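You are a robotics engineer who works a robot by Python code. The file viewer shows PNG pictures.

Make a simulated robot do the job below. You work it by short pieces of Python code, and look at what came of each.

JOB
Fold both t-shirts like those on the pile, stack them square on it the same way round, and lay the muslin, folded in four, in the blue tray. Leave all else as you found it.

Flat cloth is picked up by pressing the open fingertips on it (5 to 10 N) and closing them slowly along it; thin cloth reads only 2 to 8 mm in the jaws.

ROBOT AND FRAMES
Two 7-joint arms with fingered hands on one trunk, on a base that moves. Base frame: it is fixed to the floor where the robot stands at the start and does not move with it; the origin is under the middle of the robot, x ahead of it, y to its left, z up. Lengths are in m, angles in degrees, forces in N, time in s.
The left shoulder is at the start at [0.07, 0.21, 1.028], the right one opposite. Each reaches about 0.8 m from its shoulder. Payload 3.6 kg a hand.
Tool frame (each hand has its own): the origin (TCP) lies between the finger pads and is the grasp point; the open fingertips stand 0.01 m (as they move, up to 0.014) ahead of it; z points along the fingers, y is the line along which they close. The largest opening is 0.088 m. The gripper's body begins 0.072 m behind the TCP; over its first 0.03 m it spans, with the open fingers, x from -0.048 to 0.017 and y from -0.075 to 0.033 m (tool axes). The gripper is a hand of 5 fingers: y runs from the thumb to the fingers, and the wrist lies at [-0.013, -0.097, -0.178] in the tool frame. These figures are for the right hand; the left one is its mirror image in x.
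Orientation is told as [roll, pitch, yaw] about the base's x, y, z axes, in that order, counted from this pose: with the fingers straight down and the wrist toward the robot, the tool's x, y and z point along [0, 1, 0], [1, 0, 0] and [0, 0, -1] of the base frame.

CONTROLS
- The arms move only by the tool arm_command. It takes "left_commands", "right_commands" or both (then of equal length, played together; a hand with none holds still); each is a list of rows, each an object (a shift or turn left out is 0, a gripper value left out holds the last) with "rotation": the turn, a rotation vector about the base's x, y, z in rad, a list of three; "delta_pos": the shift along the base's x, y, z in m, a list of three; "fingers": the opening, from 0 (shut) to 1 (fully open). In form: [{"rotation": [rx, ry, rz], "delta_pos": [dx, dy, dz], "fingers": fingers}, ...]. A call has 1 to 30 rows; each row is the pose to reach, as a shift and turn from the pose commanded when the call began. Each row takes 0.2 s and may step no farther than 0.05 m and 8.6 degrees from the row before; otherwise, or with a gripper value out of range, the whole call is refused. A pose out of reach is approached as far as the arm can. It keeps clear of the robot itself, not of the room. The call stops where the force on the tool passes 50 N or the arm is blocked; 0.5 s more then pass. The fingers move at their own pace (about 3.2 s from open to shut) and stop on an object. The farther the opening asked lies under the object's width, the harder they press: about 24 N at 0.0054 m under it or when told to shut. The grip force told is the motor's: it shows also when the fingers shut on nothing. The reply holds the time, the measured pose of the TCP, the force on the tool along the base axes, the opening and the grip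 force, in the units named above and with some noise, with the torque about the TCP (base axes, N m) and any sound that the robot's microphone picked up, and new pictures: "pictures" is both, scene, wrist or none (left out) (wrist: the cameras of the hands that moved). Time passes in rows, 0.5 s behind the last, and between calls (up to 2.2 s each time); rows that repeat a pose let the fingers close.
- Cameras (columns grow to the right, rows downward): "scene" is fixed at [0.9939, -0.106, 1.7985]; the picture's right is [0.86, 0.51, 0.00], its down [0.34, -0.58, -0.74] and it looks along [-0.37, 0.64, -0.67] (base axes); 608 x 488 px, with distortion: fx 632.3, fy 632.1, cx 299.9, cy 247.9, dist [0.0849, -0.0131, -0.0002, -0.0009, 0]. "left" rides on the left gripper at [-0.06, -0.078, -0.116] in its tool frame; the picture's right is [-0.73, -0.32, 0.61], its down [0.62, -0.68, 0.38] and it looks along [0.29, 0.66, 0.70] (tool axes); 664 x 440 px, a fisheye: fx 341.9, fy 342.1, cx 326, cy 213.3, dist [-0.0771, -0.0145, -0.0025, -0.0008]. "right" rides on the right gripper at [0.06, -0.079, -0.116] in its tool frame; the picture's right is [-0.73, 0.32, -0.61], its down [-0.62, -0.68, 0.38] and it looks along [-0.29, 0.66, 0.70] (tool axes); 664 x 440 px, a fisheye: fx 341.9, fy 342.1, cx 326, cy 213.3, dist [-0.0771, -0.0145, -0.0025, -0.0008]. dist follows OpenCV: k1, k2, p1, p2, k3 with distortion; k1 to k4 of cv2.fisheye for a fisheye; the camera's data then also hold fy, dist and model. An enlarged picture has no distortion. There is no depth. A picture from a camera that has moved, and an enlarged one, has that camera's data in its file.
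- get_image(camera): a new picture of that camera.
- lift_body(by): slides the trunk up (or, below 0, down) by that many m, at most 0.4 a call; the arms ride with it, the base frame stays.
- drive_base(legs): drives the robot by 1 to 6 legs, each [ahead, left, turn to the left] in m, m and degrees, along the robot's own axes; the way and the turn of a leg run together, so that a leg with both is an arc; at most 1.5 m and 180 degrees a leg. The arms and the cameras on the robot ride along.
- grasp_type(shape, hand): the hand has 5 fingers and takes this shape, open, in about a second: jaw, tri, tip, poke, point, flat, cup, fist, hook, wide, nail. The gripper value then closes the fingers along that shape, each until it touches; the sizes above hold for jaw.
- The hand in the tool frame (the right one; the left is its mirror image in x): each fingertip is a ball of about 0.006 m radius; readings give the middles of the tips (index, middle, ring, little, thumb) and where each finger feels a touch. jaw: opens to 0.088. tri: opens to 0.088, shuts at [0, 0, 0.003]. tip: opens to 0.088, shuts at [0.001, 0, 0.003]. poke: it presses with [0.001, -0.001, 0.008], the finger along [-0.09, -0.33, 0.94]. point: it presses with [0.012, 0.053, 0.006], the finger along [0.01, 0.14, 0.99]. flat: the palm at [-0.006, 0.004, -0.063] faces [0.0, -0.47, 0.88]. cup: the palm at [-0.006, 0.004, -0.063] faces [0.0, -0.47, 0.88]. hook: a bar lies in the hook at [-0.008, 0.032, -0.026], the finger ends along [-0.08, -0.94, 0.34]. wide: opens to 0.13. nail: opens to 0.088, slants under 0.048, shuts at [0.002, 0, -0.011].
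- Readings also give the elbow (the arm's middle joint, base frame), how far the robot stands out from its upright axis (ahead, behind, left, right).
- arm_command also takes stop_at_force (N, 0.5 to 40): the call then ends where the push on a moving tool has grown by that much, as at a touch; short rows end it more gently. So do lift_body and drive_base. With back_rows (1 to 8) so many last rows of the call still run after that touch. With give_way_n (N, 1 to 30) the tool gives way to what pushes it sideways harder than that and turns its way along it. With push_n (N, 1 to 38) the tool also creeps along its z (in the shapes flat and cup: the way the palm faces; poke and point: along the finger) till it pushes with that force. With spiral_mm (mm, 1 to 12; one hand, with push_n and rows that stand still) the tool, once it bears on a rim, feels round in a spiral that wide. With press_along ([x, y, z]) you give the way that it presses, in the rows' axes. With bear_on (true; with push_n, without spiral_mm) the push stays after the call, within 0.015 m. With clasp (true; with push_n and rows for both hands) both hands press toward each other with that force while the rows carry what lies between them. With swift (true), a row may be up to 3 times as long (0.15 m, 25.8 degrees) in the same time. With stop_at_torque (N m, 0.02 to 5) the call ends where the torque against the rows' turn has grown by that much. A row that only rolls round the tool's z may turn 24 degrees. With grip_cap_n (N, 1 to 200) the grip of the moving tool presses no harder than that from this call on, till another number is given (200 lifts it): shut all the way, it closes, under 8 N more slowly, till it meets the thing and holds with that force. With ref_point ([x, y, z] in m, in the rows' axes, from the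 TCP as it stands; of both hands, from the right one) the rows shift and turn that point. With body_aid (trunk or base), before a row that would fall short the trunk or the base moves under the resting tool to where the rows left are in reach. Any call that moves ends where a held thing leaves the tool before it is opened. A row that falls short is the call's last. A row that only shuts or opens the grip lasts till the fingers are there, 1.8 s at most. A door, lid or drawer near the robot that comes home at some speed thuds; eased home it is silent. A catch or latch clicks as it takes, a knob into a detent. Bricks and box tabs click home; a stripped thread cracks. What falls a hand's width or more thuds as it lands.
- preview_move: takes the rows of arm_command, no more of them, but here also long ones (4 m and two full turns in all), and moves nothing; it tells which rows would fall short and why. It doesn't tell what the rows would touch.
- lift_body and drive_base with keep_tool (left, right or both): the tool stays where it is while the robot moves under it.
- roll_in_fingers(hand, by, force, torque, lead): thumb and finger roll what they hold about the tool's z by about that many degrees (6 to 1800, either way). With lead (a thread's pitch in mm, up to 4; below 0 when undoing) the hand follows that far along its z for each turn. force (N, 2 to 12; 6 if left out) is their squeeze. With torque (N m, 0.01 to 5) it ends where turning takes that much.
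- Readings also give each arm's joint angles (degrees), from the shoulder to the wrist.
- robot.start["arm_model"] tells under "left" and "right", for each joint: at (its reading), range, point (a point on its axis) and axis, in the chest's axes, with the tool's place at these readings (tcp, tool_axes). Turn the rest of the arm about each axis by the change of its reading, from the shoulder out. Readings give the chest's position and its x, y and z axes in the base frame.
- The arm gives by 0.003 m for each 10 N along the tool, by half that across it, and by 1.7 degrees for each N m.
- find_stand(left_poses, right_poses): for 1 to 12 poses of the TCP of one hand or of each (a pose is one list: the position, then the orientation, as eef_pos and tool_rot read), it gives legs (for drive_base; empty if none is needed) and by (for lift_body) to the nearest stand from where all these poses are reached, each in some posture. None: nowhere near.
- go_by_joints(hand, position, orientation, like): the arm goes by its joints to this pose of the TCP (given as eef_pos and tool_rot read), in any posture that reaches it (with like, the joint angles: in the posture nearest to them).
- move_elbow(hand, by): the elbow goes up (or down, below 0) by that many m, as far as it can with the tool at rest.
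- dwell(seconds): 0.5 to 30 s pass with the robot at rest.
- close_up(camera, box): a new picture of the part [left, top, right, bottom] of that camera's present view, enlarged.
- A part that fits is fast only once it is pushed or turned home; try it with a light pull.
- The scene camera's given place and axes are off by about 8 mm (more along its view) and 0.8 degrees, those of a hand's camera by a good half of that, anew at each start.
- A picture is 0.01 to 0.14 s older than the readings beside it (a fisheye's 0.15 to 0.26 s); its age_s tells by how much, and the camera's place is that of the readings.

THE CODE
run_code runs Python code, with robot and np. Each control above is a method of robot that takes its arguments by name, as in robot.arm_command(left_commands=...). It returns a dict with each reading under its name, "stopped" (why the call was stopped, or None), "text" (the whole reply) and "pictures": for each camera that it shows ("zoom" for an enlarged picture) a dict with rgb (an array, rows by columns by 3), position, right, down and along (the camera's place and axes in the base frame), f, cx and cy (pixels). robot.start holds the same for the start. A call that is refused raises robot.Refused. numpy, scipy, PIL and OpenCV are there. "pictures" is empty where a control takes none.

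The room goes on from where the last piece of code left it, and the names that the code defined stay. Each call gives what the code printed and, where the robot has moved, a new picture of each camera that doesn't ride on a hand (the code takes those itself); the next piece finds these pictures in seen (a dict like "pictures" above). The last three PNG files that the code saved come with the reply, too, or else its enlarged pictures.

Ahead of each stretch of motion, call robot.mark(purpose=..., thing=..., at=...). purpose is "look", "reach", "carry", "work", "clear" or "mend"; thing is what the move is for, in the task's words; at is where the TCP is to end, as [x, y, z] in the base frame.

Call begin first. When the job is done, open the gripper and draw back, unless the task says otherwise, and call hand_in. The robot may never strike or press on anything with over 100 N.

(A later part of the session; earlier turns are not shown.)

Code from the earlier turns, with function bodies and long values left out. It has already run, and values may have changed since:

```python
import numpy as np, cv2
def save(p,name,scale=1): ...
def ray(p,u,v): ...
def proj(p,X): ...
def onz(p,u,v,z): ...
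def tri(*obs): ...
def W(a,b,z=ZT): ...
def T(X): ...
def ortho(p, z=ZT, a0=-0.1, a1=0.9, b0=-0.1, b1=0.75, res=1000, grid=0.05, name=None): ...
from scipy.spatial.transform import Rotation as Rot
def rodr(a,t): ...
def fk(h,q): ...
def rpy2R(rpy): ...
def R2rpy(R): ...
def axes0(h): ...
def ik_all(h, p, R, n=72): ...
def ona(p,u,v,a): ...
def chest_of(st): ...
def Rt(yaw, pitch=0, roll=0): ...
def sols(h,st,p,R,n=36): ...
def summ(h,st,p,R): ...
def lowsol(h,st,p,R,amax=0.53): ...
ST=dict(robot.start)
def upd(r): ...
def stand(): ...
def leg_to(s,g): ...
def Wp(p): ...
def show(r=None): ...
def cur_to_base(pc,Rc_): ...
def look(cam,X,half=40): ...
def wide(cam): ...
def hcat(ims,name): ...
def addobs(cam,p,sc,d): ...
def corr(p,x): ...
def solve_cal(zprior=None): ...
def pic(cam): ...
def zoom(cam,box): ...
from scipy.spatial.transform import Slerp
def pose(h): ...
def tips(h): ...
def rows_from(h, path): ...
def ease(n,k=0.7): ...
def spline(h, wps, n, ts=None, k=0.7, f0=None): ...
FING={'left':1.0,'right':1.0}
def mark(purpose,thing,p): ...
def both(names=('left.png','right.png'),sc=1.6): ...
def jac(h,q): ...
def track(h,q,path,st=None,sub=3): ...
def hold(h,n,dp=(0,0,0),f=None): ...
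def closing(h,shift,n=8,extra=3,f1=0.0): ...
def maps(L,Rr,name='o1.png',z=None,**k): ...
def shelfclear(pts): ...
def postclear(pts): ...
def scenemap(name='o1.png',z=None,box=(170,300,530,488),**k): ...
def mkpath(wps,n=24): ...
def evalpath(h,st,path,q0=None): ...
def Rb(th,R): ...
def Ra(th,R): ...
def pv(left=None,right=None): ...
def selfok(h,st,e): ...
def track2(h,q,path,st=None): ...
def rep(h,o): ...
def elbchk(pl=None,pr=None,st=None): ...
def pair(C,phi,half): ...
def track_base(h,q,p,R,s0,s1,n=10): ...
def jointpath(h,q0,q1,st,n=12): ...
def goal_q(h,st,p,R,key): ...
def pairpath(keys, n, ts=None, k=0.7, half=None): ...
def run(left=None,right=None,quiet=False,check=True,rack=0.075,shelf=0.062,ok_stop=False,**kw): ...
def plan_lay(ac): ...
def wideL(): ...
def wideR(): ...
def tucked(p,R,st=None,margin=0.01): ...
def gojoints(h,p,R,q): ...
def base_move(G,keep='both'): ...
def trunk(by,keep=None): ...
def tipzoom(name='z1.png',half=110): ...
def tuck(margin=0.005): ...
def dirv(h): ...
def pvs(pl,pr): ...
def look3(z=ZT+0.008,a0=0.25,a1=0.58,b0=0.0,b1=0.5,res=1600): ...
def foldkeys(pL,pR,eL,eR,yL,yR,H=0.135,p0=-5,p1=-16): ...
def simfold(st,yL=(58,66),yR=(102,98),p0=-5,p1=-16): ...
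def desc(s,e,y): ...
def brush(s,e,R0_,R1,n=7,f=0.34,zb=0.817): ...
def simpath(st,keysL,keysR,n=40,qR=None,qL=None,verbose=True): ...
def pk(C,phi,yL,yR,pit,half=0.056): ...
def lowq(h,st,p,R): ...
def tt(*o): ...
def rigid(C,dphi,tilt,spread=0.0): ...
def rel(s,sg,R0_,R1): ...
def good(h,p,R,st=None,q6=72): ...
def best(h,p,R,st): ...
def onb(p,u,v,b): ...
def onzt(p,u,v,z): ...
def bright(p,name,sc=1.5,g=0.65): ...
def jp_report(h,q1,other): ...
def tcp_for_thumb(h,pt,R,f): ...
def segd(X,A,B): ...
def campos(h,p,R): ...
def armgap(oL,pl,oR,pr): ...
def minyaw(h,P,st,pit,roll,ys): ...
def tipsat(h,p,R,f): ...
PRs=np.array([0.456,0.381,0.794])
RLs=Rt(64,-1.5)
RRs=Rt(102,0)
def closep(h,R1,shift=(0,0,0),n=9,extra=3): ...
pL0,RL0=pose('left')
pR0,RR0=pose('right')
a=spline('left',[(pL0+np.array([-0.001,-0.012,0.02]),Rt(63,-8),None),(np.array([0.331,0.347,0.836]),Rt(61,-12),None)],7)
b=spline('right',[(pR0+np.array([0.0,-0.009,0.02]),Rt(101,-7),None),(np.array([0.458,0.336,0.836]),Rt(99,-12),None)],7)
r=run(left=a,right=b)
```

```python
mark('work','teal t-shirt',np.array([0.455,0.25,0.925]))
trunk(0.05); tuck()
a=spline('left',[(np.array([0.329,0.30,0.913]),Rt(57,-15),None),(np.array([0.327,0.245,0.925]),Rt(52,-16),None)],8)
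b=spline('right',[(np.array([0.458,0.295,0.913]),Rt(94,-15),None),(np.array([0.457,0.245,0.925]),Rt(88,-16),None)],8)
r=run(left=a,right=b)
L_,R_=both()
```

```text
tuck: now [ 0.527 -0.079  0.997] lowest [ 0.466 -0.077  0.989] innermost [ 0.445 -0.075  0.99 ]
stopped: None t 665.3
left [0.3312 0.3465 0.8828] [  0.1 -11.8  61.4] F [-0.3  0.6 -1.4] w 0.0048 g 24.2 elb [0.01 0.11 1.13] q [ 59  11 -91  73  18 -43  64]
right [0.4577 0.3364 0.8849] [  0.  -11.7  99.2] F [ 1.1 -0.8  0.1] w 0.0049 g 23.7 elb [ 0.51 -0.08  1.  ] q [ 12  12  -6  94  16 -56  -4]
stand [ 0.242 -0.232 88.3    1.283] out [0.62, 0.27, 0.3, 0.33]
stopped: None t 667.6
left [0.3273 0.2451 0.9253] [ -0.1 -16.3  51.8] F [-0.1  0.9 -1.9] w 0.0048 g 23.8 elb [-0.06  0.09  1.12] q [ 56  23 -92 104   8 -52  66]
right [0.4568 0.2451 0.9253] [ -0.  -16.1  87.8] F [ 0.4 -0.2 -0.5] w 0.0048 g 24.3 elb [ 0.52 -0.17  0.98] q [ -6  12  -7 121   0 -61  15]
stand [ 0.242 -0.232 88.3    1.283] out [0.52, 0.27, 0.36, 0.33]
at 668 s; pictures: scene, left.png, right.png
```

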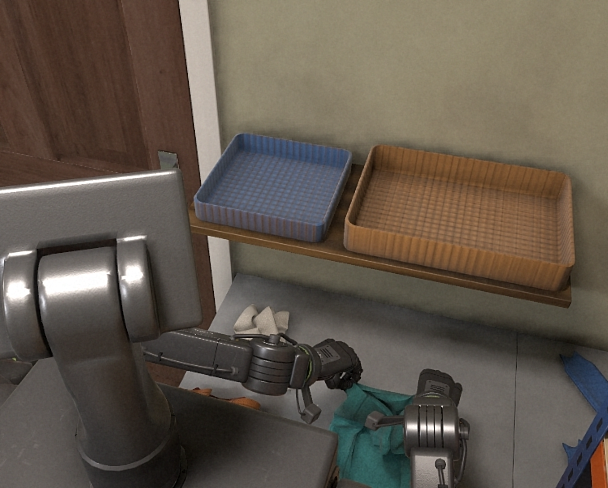

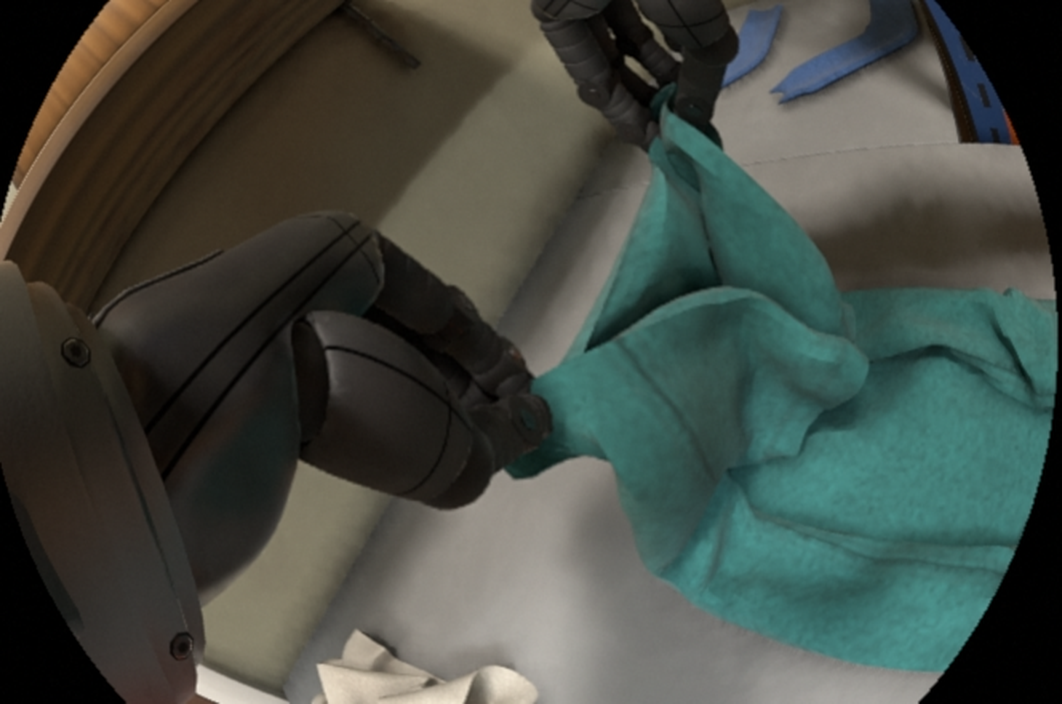

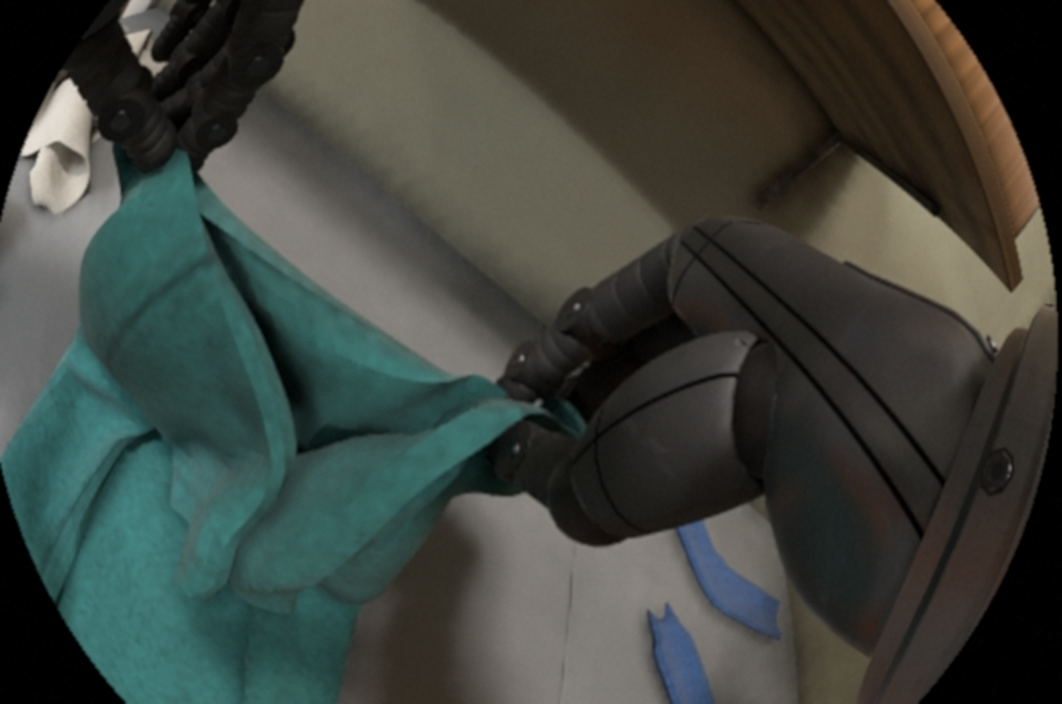

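```python
ortho(L_,0.787,0.26,0.54,0.0,0.32,2400,0.02,name='o1.png'); ortho(R_,0.787,0.26,0.54,0.0,0.32,2400,0.02,name='o2.png')
z=zoom('scene',[300,330,480,488]); save(z,'z.png',1)
eL=np.array([0.326,0.112,0.823]); eR=np.array([0.455,0.116,0.823])
a=spline('left',[(np.array([0.326,0.195,0.908]),Rt(48,-16),None),(np.array([0.326,0.145,0.862]),Rt(46,-16),None),(eL,Rt(45,-16),None)],11)
b=spline('right',[(np.array([0.456,0.197,0.908]),Rt(84,-16),None),(np.array([0.455,0.148,0.862]),Rt(82,-16),None),(eR,Rt(81,-16),None)],11)
oL=track2('left',ST['left_joint angles'],a); oR=track2('right',ST['right_joint angles'],b); rep('left',oL); rep('right',oR); print(armgap(oL,a,oR,b))
```

```text
left shelf 0.175 rack 0.363 q6 -53 q4 105..111 flags [] end [ 38  25 -99 106 -17 -50  73] [-0.06  0.02  1.05]
  right shelf 0.203 rack 0.128 q6 -62 q4 121..127 flags [] end [-33   4  -6 121 -19 -37  25] [ 0.47 -0.31  1.01]
[0.161 0.117 0.129 0.087]
at 668 s; pictures: o1.png, o2.png, z.png
```

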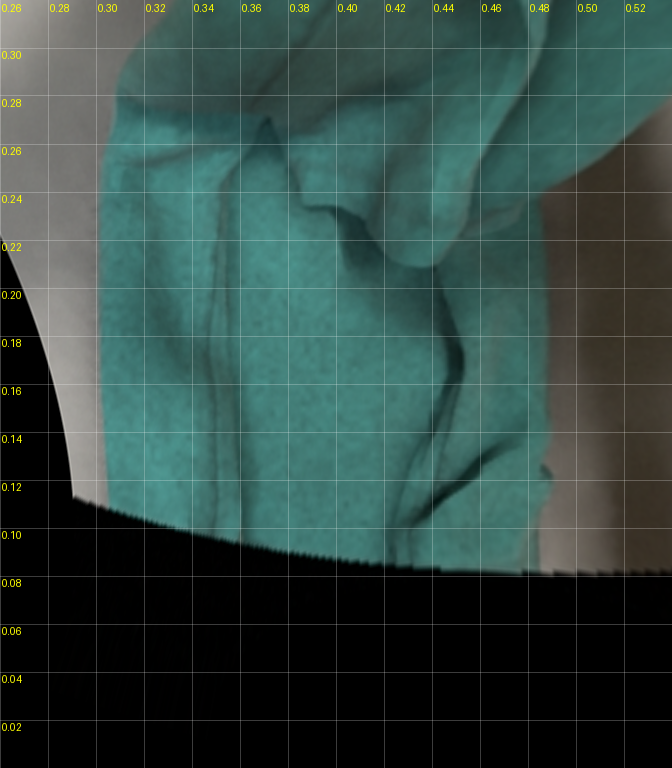

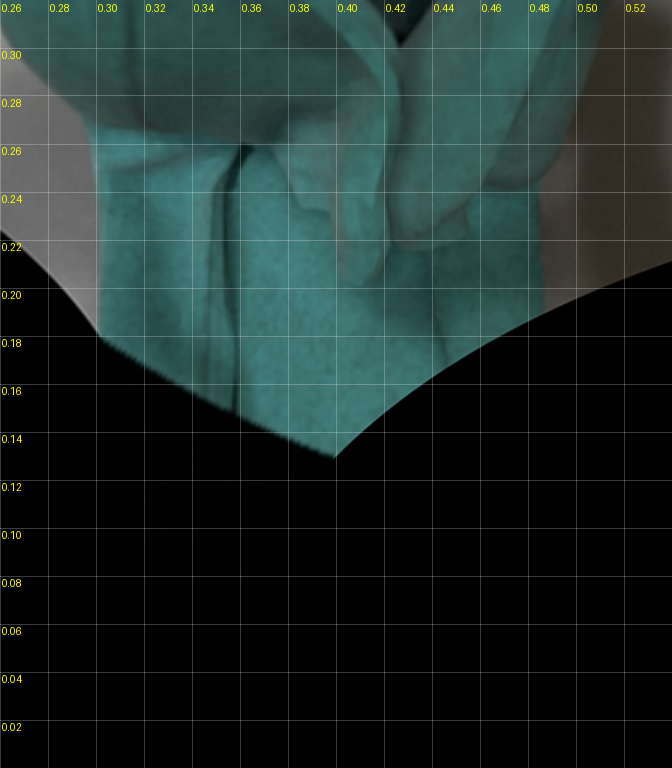

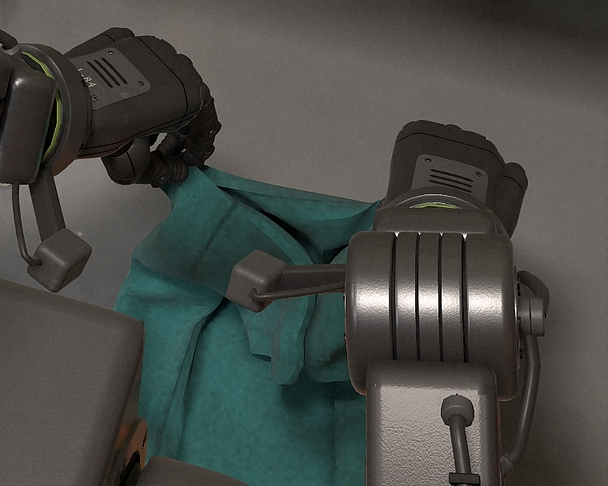

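```python
mark('work','teal t-shirt',np.array([0.455,0.122,0.842]))
a=spline('left',[(np.array([0.326,0.195,0.912]),Rt(48,-16),None),(np.array([0.326,0.150,0.875]),Rt(46,-16),None),(np.array([0.325,0.120,0.842]),Rt(45,-16),None)],10)
b=spline('right',[(np.array([0.457,0.197,0.912]),Rt(84,-16),None),(np.array([0.457,0.152,0.875]),Rt(82,-16),None),(np.array([0.457,0.122,0.842]),Rt(81,-16),None)],10)
r=run(left=a,right=b)
L_,R_=both()
z=zoom('scene',[300,330,480,488]); save(z,'z.png',1)
```

```text
stopped: None t 670.6
left [0.3245 0.1202 0.8423] [  0.  -15.7  45.1] F [ 0.   1.2 -1.5] w 0.0046 g 24.1 elb [-0.07  0.03  1.06] q [ 41  25 -99 109 -13 -52  72]
right [0.4568 0.1219 0.8418] [  0.1 -16.2  81. ] F [ 0.7 -0.5 -0.3] w 0.0048 g 24.1 elb [ 0.51 -0.31  1.01] q [-32  12  -9 124 -20 -42  33]
stand [ 0.242 -0.232 88.3    1.284] out [0.4, 0.27, 0.38, 0.33]
at 672 s; pictures: scene, left.png, right.png, z.png
```

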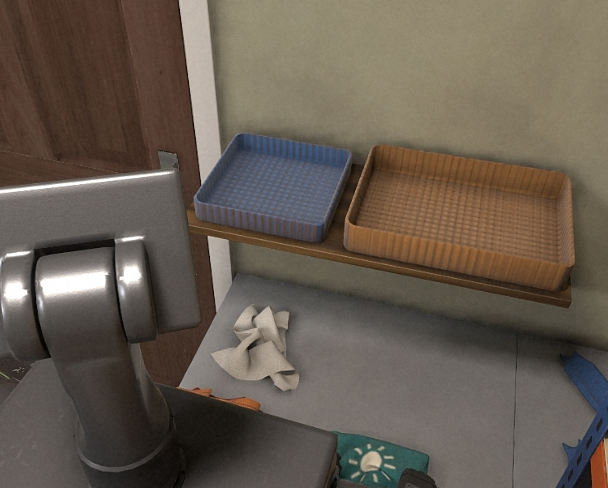

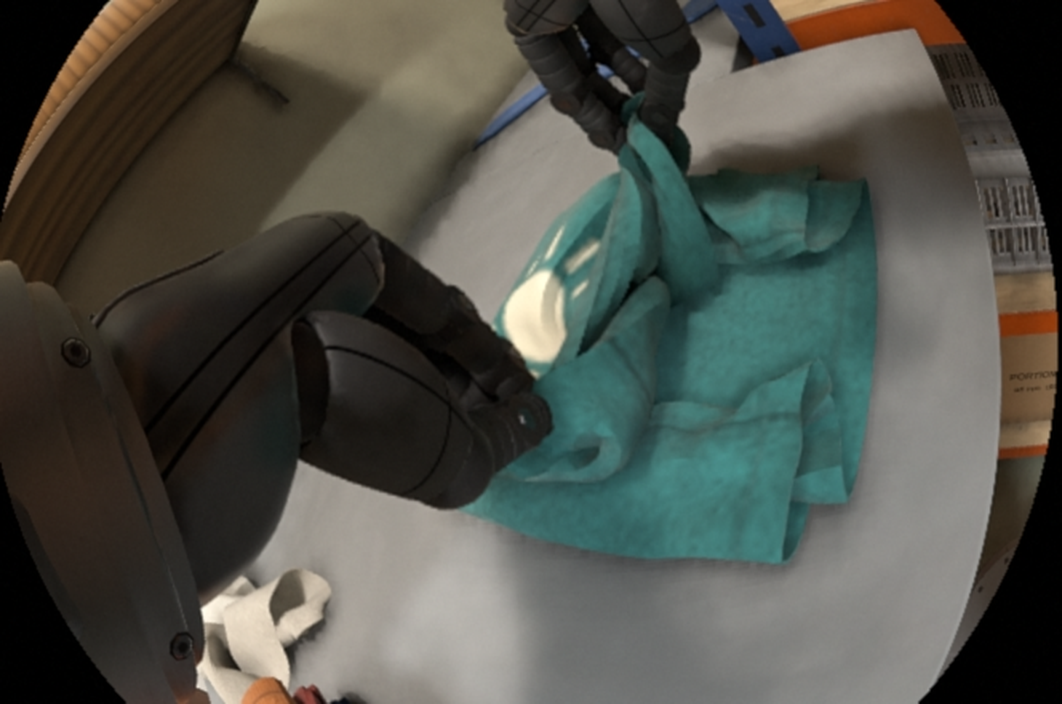

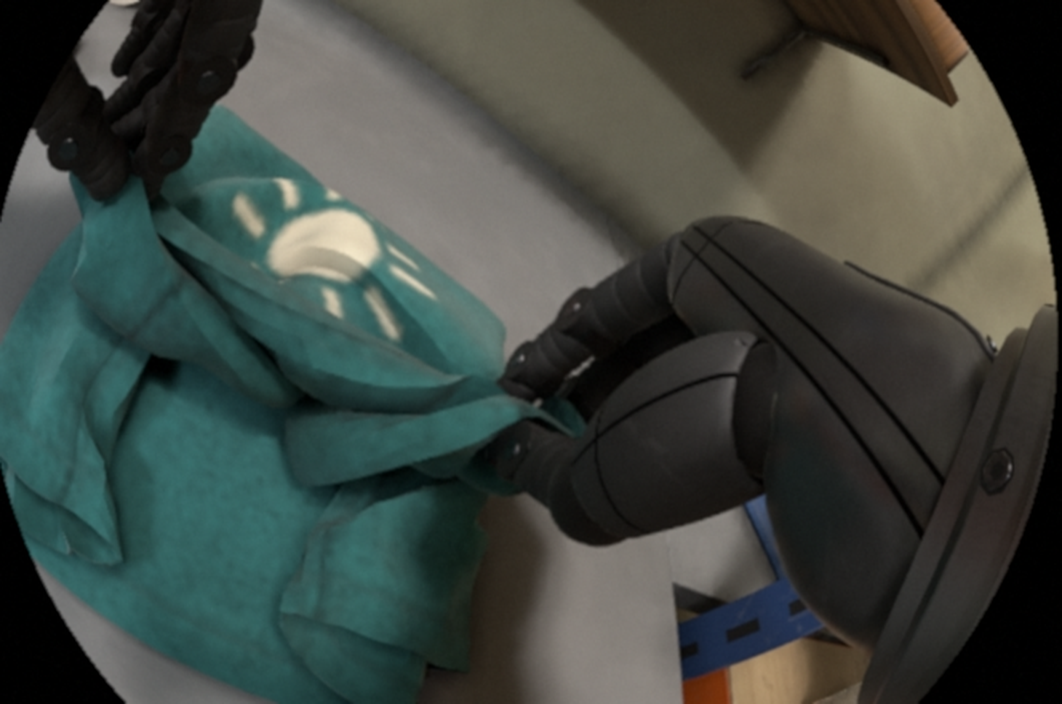

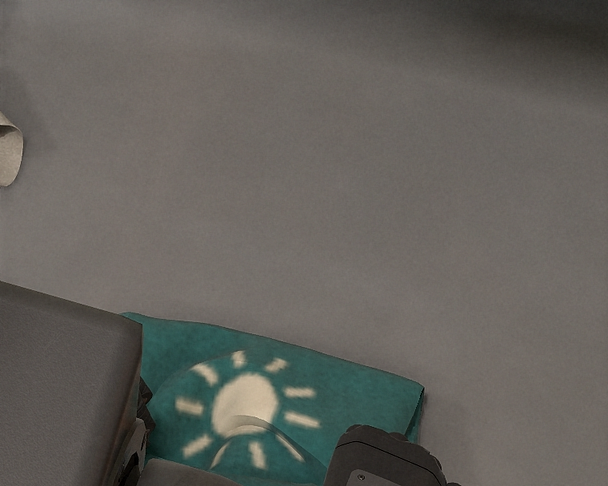

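```python
print('fold',onzt(z,125,314,0.80),onzt(z,270,338,0.80),onzt(z,424,386,0.80))
print('fold L corner',tt((z,125,314),(R_,222/1.6,104/1.6)),'R corner',tt((z,424,386),(R_,503/1.6,330/1.6)))
print('hem',[onzt(L_,u/1.6,v/1.6,0.785) for u,v in((866,181),(877,320),(846,502),(785,562))])
print('sun',tt((z,245,403),(R_,323/1.6,243/1.6)),tt((z,245,403),(L_,535/1.6,322/1.6)))
```

```text
fold [0.312 0.233 0.8  ] [0.395 0.24  0.8  ] [0.483 0.235 0.8  ]
fold L corner (array([0.314, 0.223, 0.816]), [0.0002, 0.0002]) R corner (array([0.483, 0.236, 0.798]), [0.0001, 0.0001])
hem [array([0.469, 0.05 , 0.785]), array([0.397, 0.044, 0.785]), array([0.334, 0.044, 0.785]), array([0.314, 0.059, 0.785])]
sun (array([0.389, 0.189, 0.814]), [0.0007, 0.0007]) (array([0.389, 0.19 , 0.812]), [0.0005, 0.0005])
at 672 s; pictures: none, as the robot has not moved
```

```python
z1=zoom('right',[70,70,370,290]); bright(z1,'z1.png',1.5,0.75)
z2=zoom('left',[280,40,480,320]); bright(z2,'z2.png',1.5,0.75)
```

```text
at 675 s; pictures: z1.png, z2.png
```

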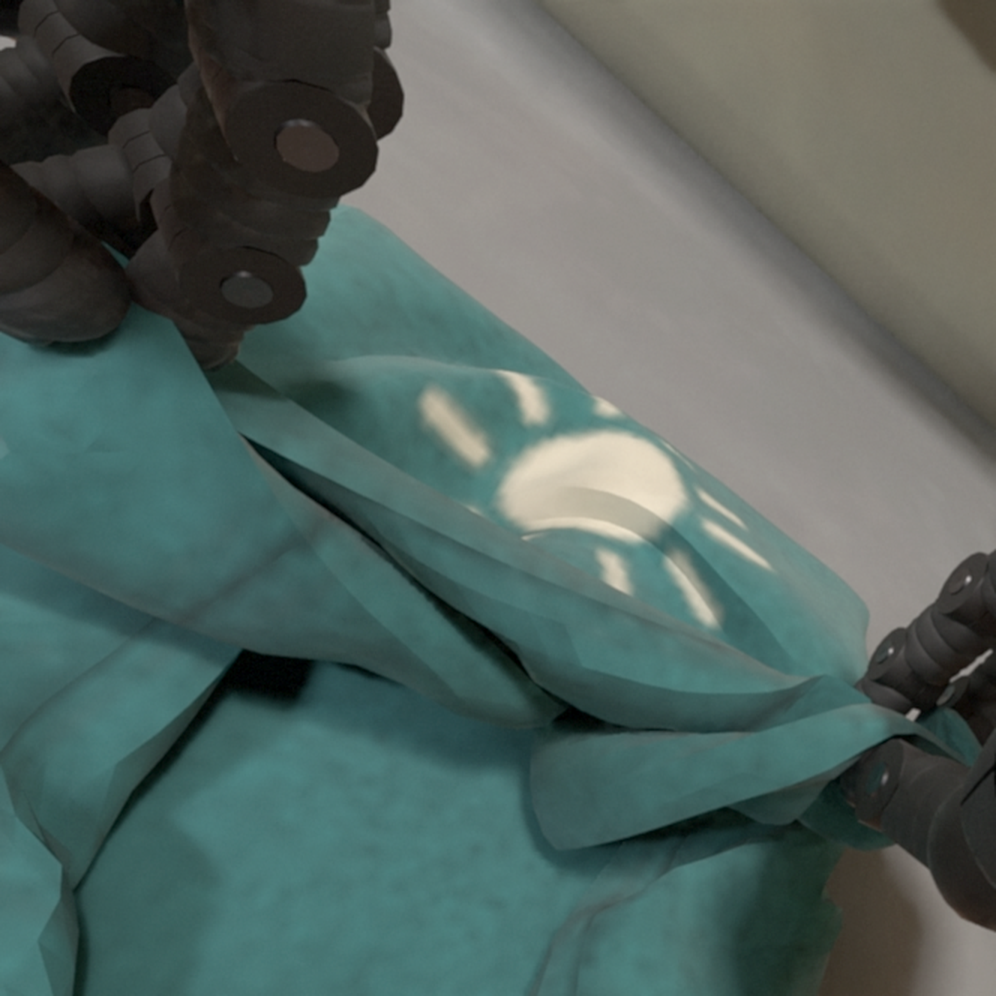

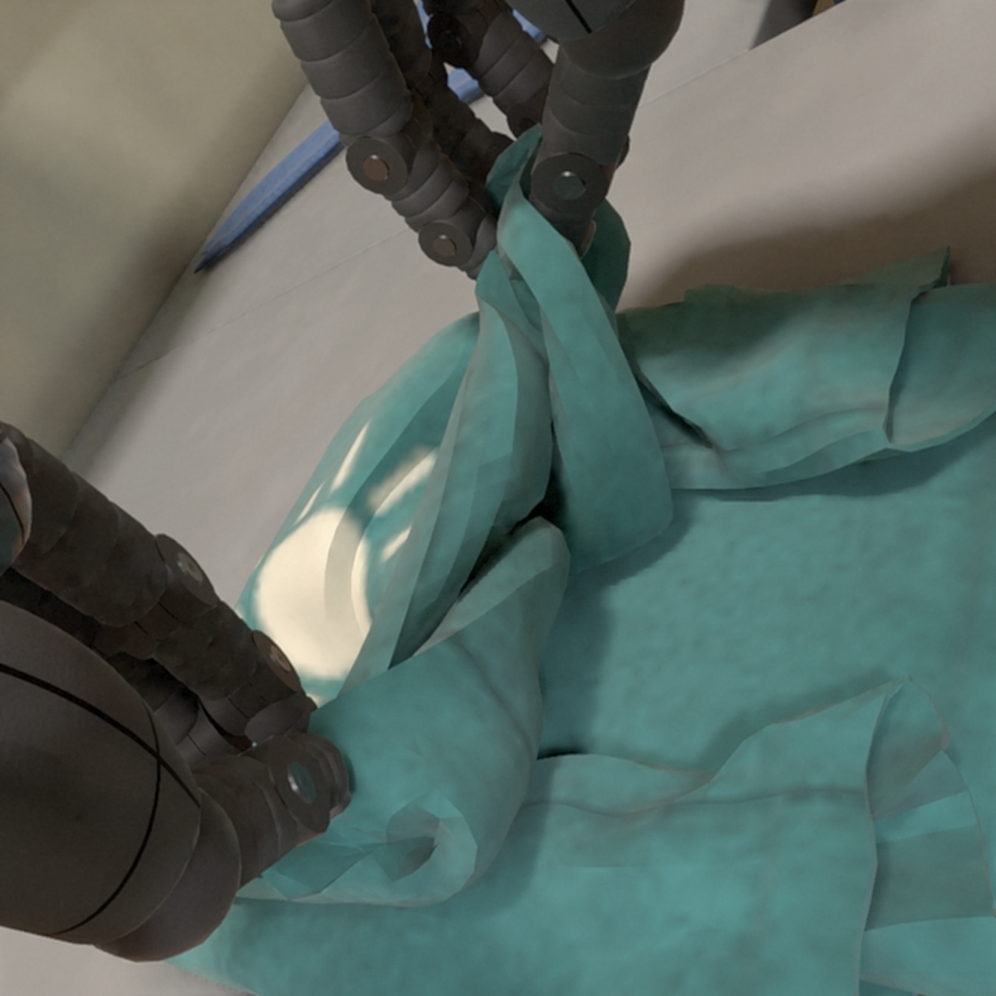

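```python
mark('work','teal t-shirt',np.array([0.459,0.093,0.824]))
a=spline('left',[(np.array([0.323,0.091,0.824]),Rt(47,-25),None)],6)
b=spline('right',[(np.array([0.459,0.093,0.824]),Rt(82,-25),None)],6)
oL=track2('left',ST['left_joint angles'],a); oR=track2('right',ST['right_joint angles'],b); rep('left',oL); rep('right',oR); print(armgap(oL,a,oR,b))
r=run(left=a,right=b)
L_,R_=both()
z=zoom('scene',[300,330,480,488]); save(z,'z.png',1)
```

```text
left shelf 0.313 rack 0.375 q6 -51 q4 107..109 flags [] end [ 29  27 -98 107 -37 -49  82] [-0.08 -0.02  1.03]
  right shelf 0.348 rack 0.129 q6 -40 q4 119..123 flags [] end [-41   4  -4 119 -34 -20  38] [ 0.47 -0.35  1.03]
[0.165 0.121 0.133 0.093]
stopped: None t 677.1
left [0.323  0.0905 0.8238] [  0.1 -25.1  46.8] F [ 0.1  0.9 -2.3] w 0.0046 g 24.7 elb [-0.08 -0.02  1.03] q [ 30  27 -98 106 -37 -49  82]
right [0.4592 0.0922 0.8238] [  0.  -25.   82.3] F [ 0.7 -1.1  0.5] w 0.0048 g 24.1 elb [ 0.5  -0.35  1.03] q [-40  10  -7 119 -41 -23  50]
stand [ 0.242 -0.232 88.3    1.284] out [0.36, 0.27, 0.38, 0.32]
at 677 s; pictures: scene, left.png, right.png, z.png
```

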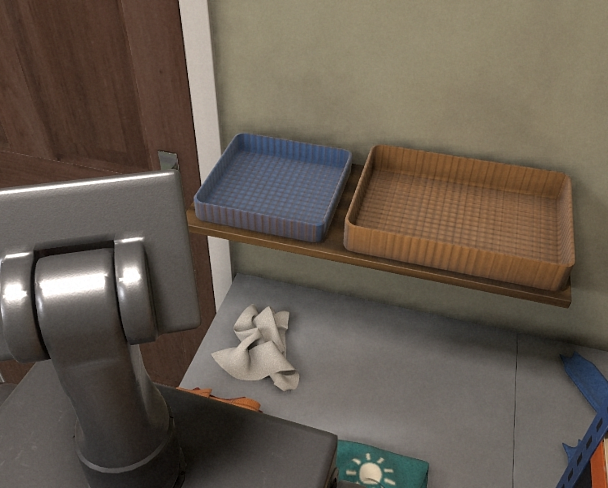

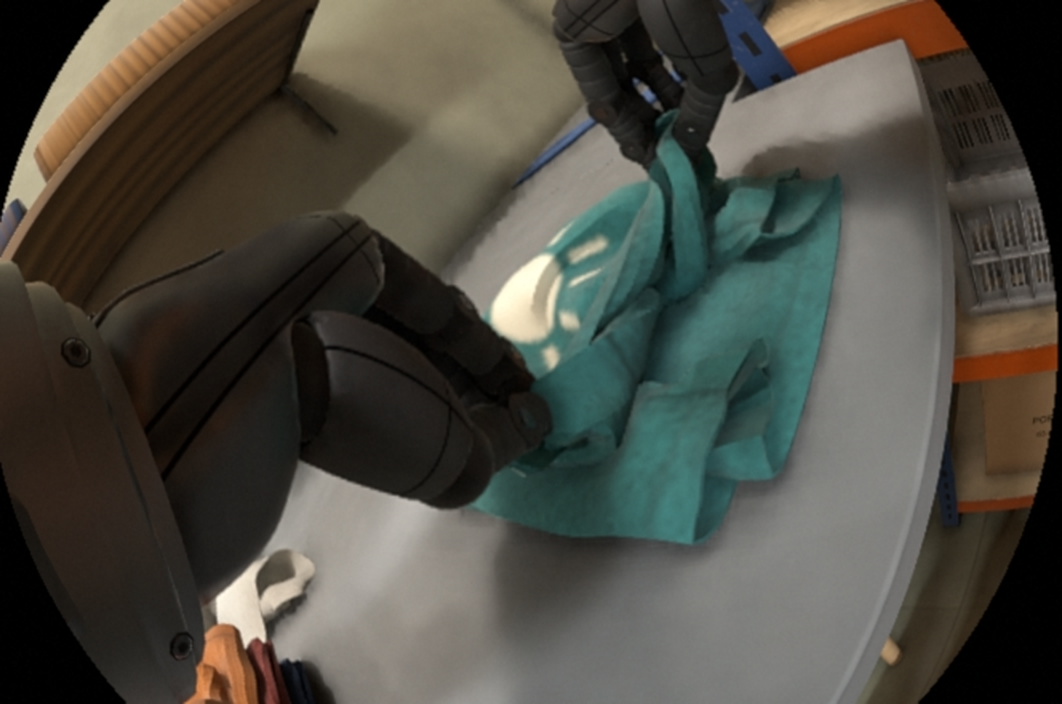

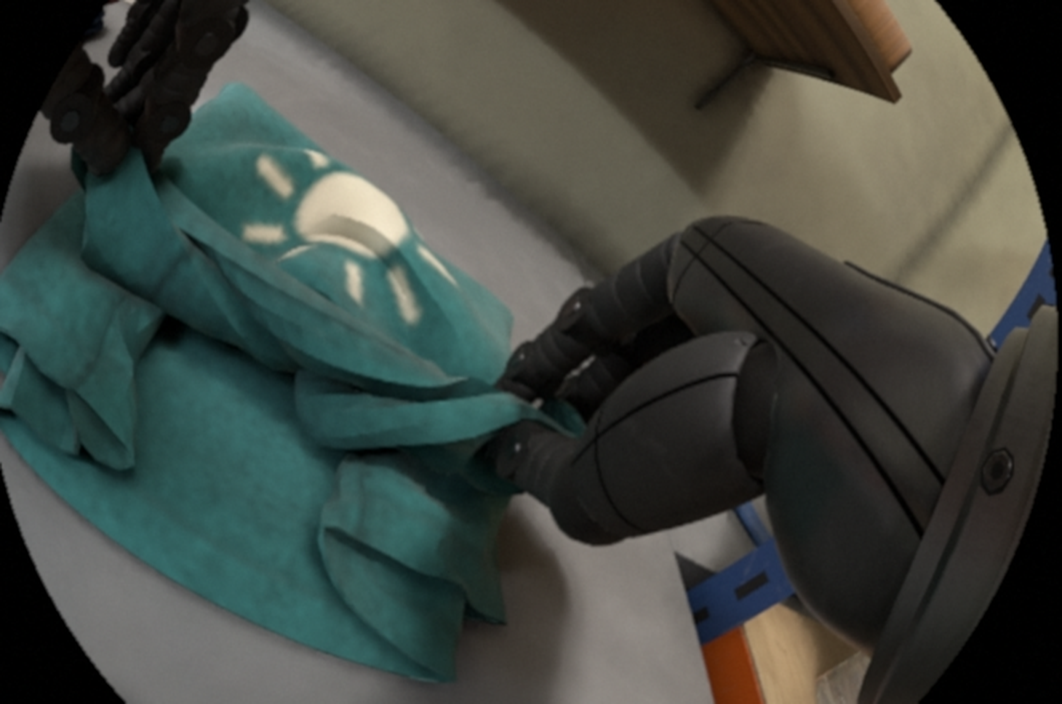

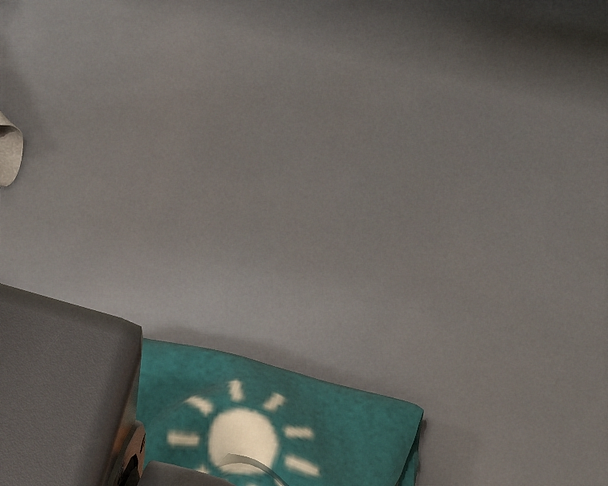

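```python
print('fold',onzt(z,150,338,0.805),onzt(z,270,366,0.805),onzt(z,423,408,0.80))
print('hem',[onzt(L_,u/1.6,v/1.6,0.785) for u,v in((838,175),(820,320),(775,478),(697,543))])
print('sun',tt((z,243,442),(R_,355/1.6,215/1.6)),tt((z,243,442),(L_,528/1.6,298/1.6)))
print('collar mid',tt((R_,350/1.6,335/1.6),(L_,600/1.6,300/1.6)))
print(np.round(tips('left'),3),np.round(tips('right'),3))
```

```text
fold [0.33  0.218 0.805] [0.398 0.22  0.805] [0.484 0.221 0.8  ]
hem [array([0.47 , 0.041, 0.785]), array([0.389, 0.036, 0.785]), array([0.335, 0.034, 0.785]), array([0.314, 0.05 , 0.785])]
sun (array([0.393, 0.163, 0.819]), [0.0, 0.0]) (array([0.392, 0.163, 0.82 ]), [0.0004, 0.0004])
collar mid (array([0.417, 0.156, 0.788]), [0.0042, 0.0042])
[[0.335 0.098 0.825]
 [0.319 0.1   0.825]
 [0.307 0.109 0.825]
 [0.296 0.115 0.835]
 [0.327 0.089 0.826]] [[0.455 0.106 0.825]
 [0.471 0.103 0.825]
 [0.482 0.092 0.825]
 [0.494 0.087 0.835]
 [0.458 0.093 0.825]]
at 677 s; pictures: none, as the robot has not moved
```

```python
def byfinger(h,seq):
    out=[]
    for pf,R,f in seq:
        g=0.0065+0.0435*f; out.append((np.array(pf)-R@np.array([0,g,0.002]),R,f))
    return out
def brush2(h,yaw,a1):
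    p,R=pose(h); f0=p+R@np.array([0,0.009,0.002]); seq=[]
    tab=[(0.0,0.000,-0.001,-25,0.12),(0.0,-0.002,-0.002,-23,0.22),(0.1,-0.006,-0.004,-20,0.30),(0.25,-0.013,-0.007,-16,0.36),(0.45,-0.022,-0.009,-12,0.38),(0.65,-0.032,-0.011,-8,0.38),(0.8,-0.042,-0.013,-5,0.38),(0.9,-0.052,-0.014,-3,0.38),(1,-0.061,-0.014,-3,0.38),(1,-0.069,-0.013,-3,0.38),(1,-0.075,-0.008,-4,0.38),(1,-0.077,0.004,-7,0.38),(1,-0.075,0.020,-11,0.38),(1,-0.07,0.036,-15,0.38),(1,-0.066,0.046,-18,0.38)]
    for t,db,dz,pit,f in tab: seq.append((f0+np.array([t*a1,db,dz]),Rt(yaw,pit),f))
    return byfinger(h,seq)
a=brush2('left',47,0.012); b=brush2('right',82,-0.008)
oL=track2('left',ST['left_joint angles'],a); oR=track2('right',ST['right_joint angles'],b); rep('left',oL); rep('right',oR); print(armgap(oL,a,oR,b))
print(np.round(a[9][0],3),np.round(b[9][0],3),np.round(a[-1][0],3),np.round(b[-1][0],3)); print(pvs(a,b))
```

```text
left shelf 0.341 rack 0.361 q6 -70 q4 107..122 flags [] end [  30   25 -104  122  -29  -68   73] [-0.07 -0.02  1.03]
  right shelf 0.402 rack 0.079 q6 -50 q4 119..136 flags [] end [-56  14 -10 136 -40 -32  48] [ 0.52 -0.4   1.09]
[0.144 0.106 0.123 0.071]
[0.325 0.011 0.814] [0.449 0.009 0.814] [0.326 0.015 0.867] [0.449 0.013 0.867]
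every row is in reach
at 677 s; pictures: scene
```

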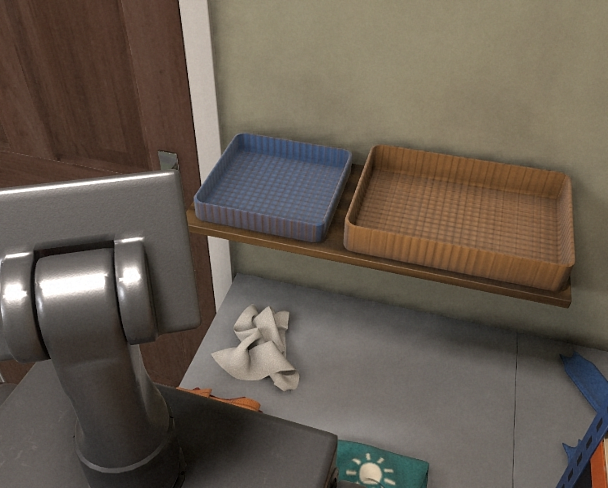

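```python
def brush2(h,yaw0,yaw1,a1):
    p,R=pose(h); f0=p+R@np.array([0,0.009,0.002]); seq=[]
    tab=[(0.0,0.000,-0.001,-25,0.12),(0.0,-0.002,-0.002,-23,0.22),(0.1,-0.006,-0.004,-20,0.30),(0.25,-0.013,-0.007,-16,0.34),(0.45,-0.022,-0.009,-12,0.34),(0.65,-0.032,-0.011,-8,0.34),(0.8,-0.042,-0.013,-5,0.34),(0.9,-0.052,-0.014,-4,0.34),(1,-0.060,-0.014,-4,0.34),(1,-0.066,-0.012,-4,0.34),(1,-0.069,-0.006,-5,0.34),(1,-0.068,0.006,-7,0.34),(1,-0.062,0.020,-9,0.34),(1,-0.054,0.032,-11,0.34),(1,-0.048,0.040,-13,0.34)]
    for i,(t,db,dz,pit,f) in enumerate(tab): seq.append((f0+np.array([t*a1,db,dz]),Rt(yaw0+(yaw1-yaw0)*min(1,i/9),pit),f))
    return byfinger(h,seq)
for y1,y2 in ((47,82),(38,72),(32,64)):
    a=brush2('left',47,y1,0.010); b=brush2('right',82,y2,-0.002)
    oL=track2('left',ST['left_joint angles'],a); oR=track2('right',ST['right_joint angles'],b); rep('left',oL); rep('right',oR); print(armgap(oL,a,oR,b))
```

```text
left shelf 0.340 rack 0.363 q6 -69 q4 107..121 flags [] end [  33   25 -101  121  -18  -68   70] [-0.06 -0.    1.04]
  right shelf 0.401 rack 0.076 q6 -48 q4 119..136 flags [] end [-49  20 -12 136 -28 -43  44] [ 0.55 -0.37  1.07]
[0.152 0.113 0.131 0.079]
  left shelf 0.324 rack 0.370 q6 -61 q4 107..122 flags [] end [  38   27 -104  122  -13  -59   66] [-0.08  0.02  1.06]
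  right shelf 0.401 rack 0.115 q6 -50 q4 119..136 flags [] end [-49   9 -12 136 -37 -46  46] [ 0.49 -0.38  1.06]
[0.15  0.102 0.129 0.083]
  left shelf 0.310 rack 0.374 q6 -56 q4 107..121 flags [] end [  43   29 -106  121  -10  -53   64] [-0.08  0.03  1.07]
  right shelf 0.399 rack 0.137 q6 -52 q4 119..135 flags [] end [-48   0 -13 135 -44 -48  48] [ 0.44 -0.38  1.06]
[0.146 0.092 0.126 0.087]
at 677 s; pictures: none, as the robot has not moved
```

```python
a=brush2('left',47,34,0.010); b=brush2('right',82,66,-0.002)
mark('clear','teal t-shirt',b[-1][0])
r=run(left=a,right=b)
L_,R_=both()
z=zoom('scene',[300,330,480,488]); save(z,'z.png',1)
```

```text
stopped: None t 680.7
left [0.322  0.0375 0.8628] [  0.1 -13.1  34. ] F [-0.3  0.4 -1.6] w 0.0294 g 0.0 elb [-0.08  0.03  1.06] q [  42   27 -105  121  -11  -56   65]
right [0.4493 0.0339 0.8642] [ -0.1 -12.9  65.9] F [ 0.5 -0.5  0.1] w 0.0299 g 0.0 elb [ 0.51 -0.36  1.05] q [-45  15 -19 135 -44 -57  59]
stand [ 0.242 -0.232 88.3    1.283] out [0.33, 0.27, 0.39, 0.34]
at 681 s; pictures: scene, left.png, right.png, z.png
```

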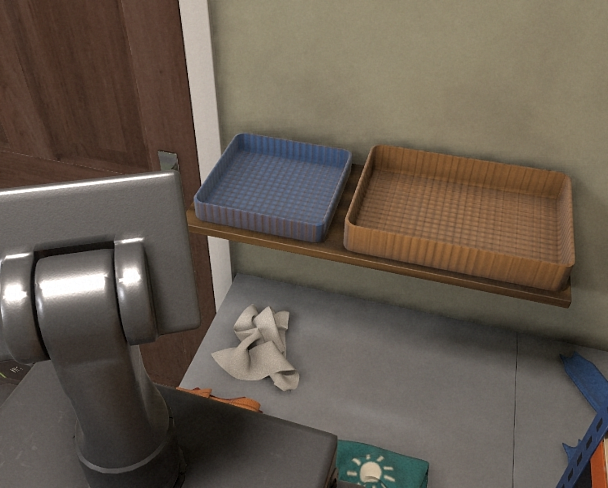

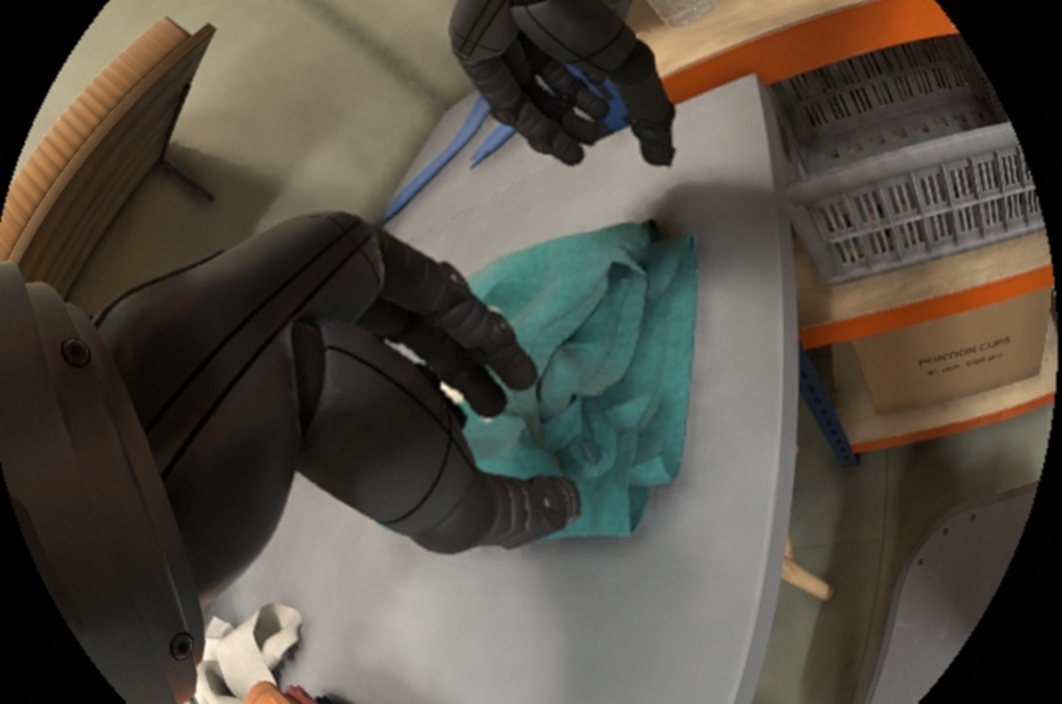

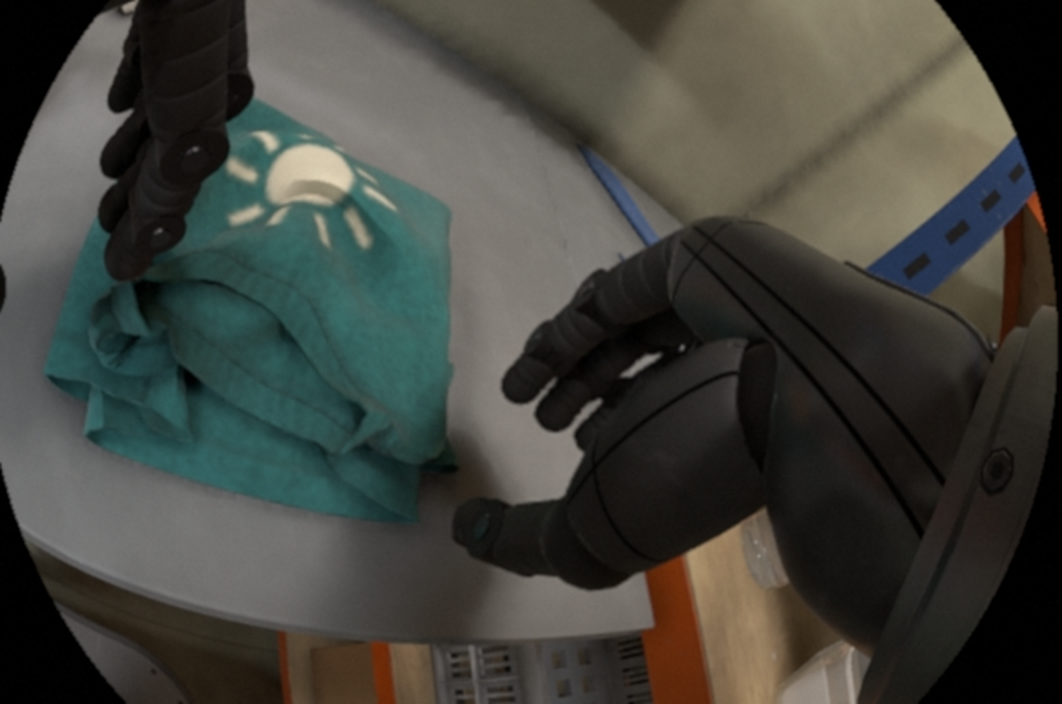

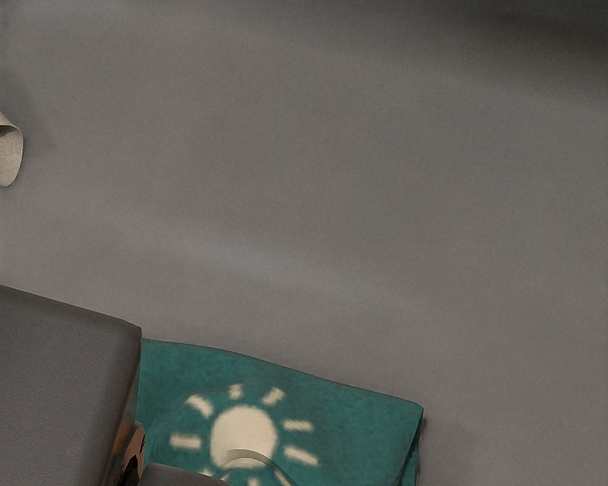

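```python
z1=zoom('right',[15,60,305,340]); bright(z1,'z1.png',1.5,0.7)
z2=zoom('left',[280,130,460,350]); bright(z2,'z2.png',1.5,0.75)
ortho(R_,0.805,0.27,0.52,0.0,0.26,3000,0.02,name='o1.png')
```

```text
at 681 s; pictures: z1.png, z2.png, o1.png
```

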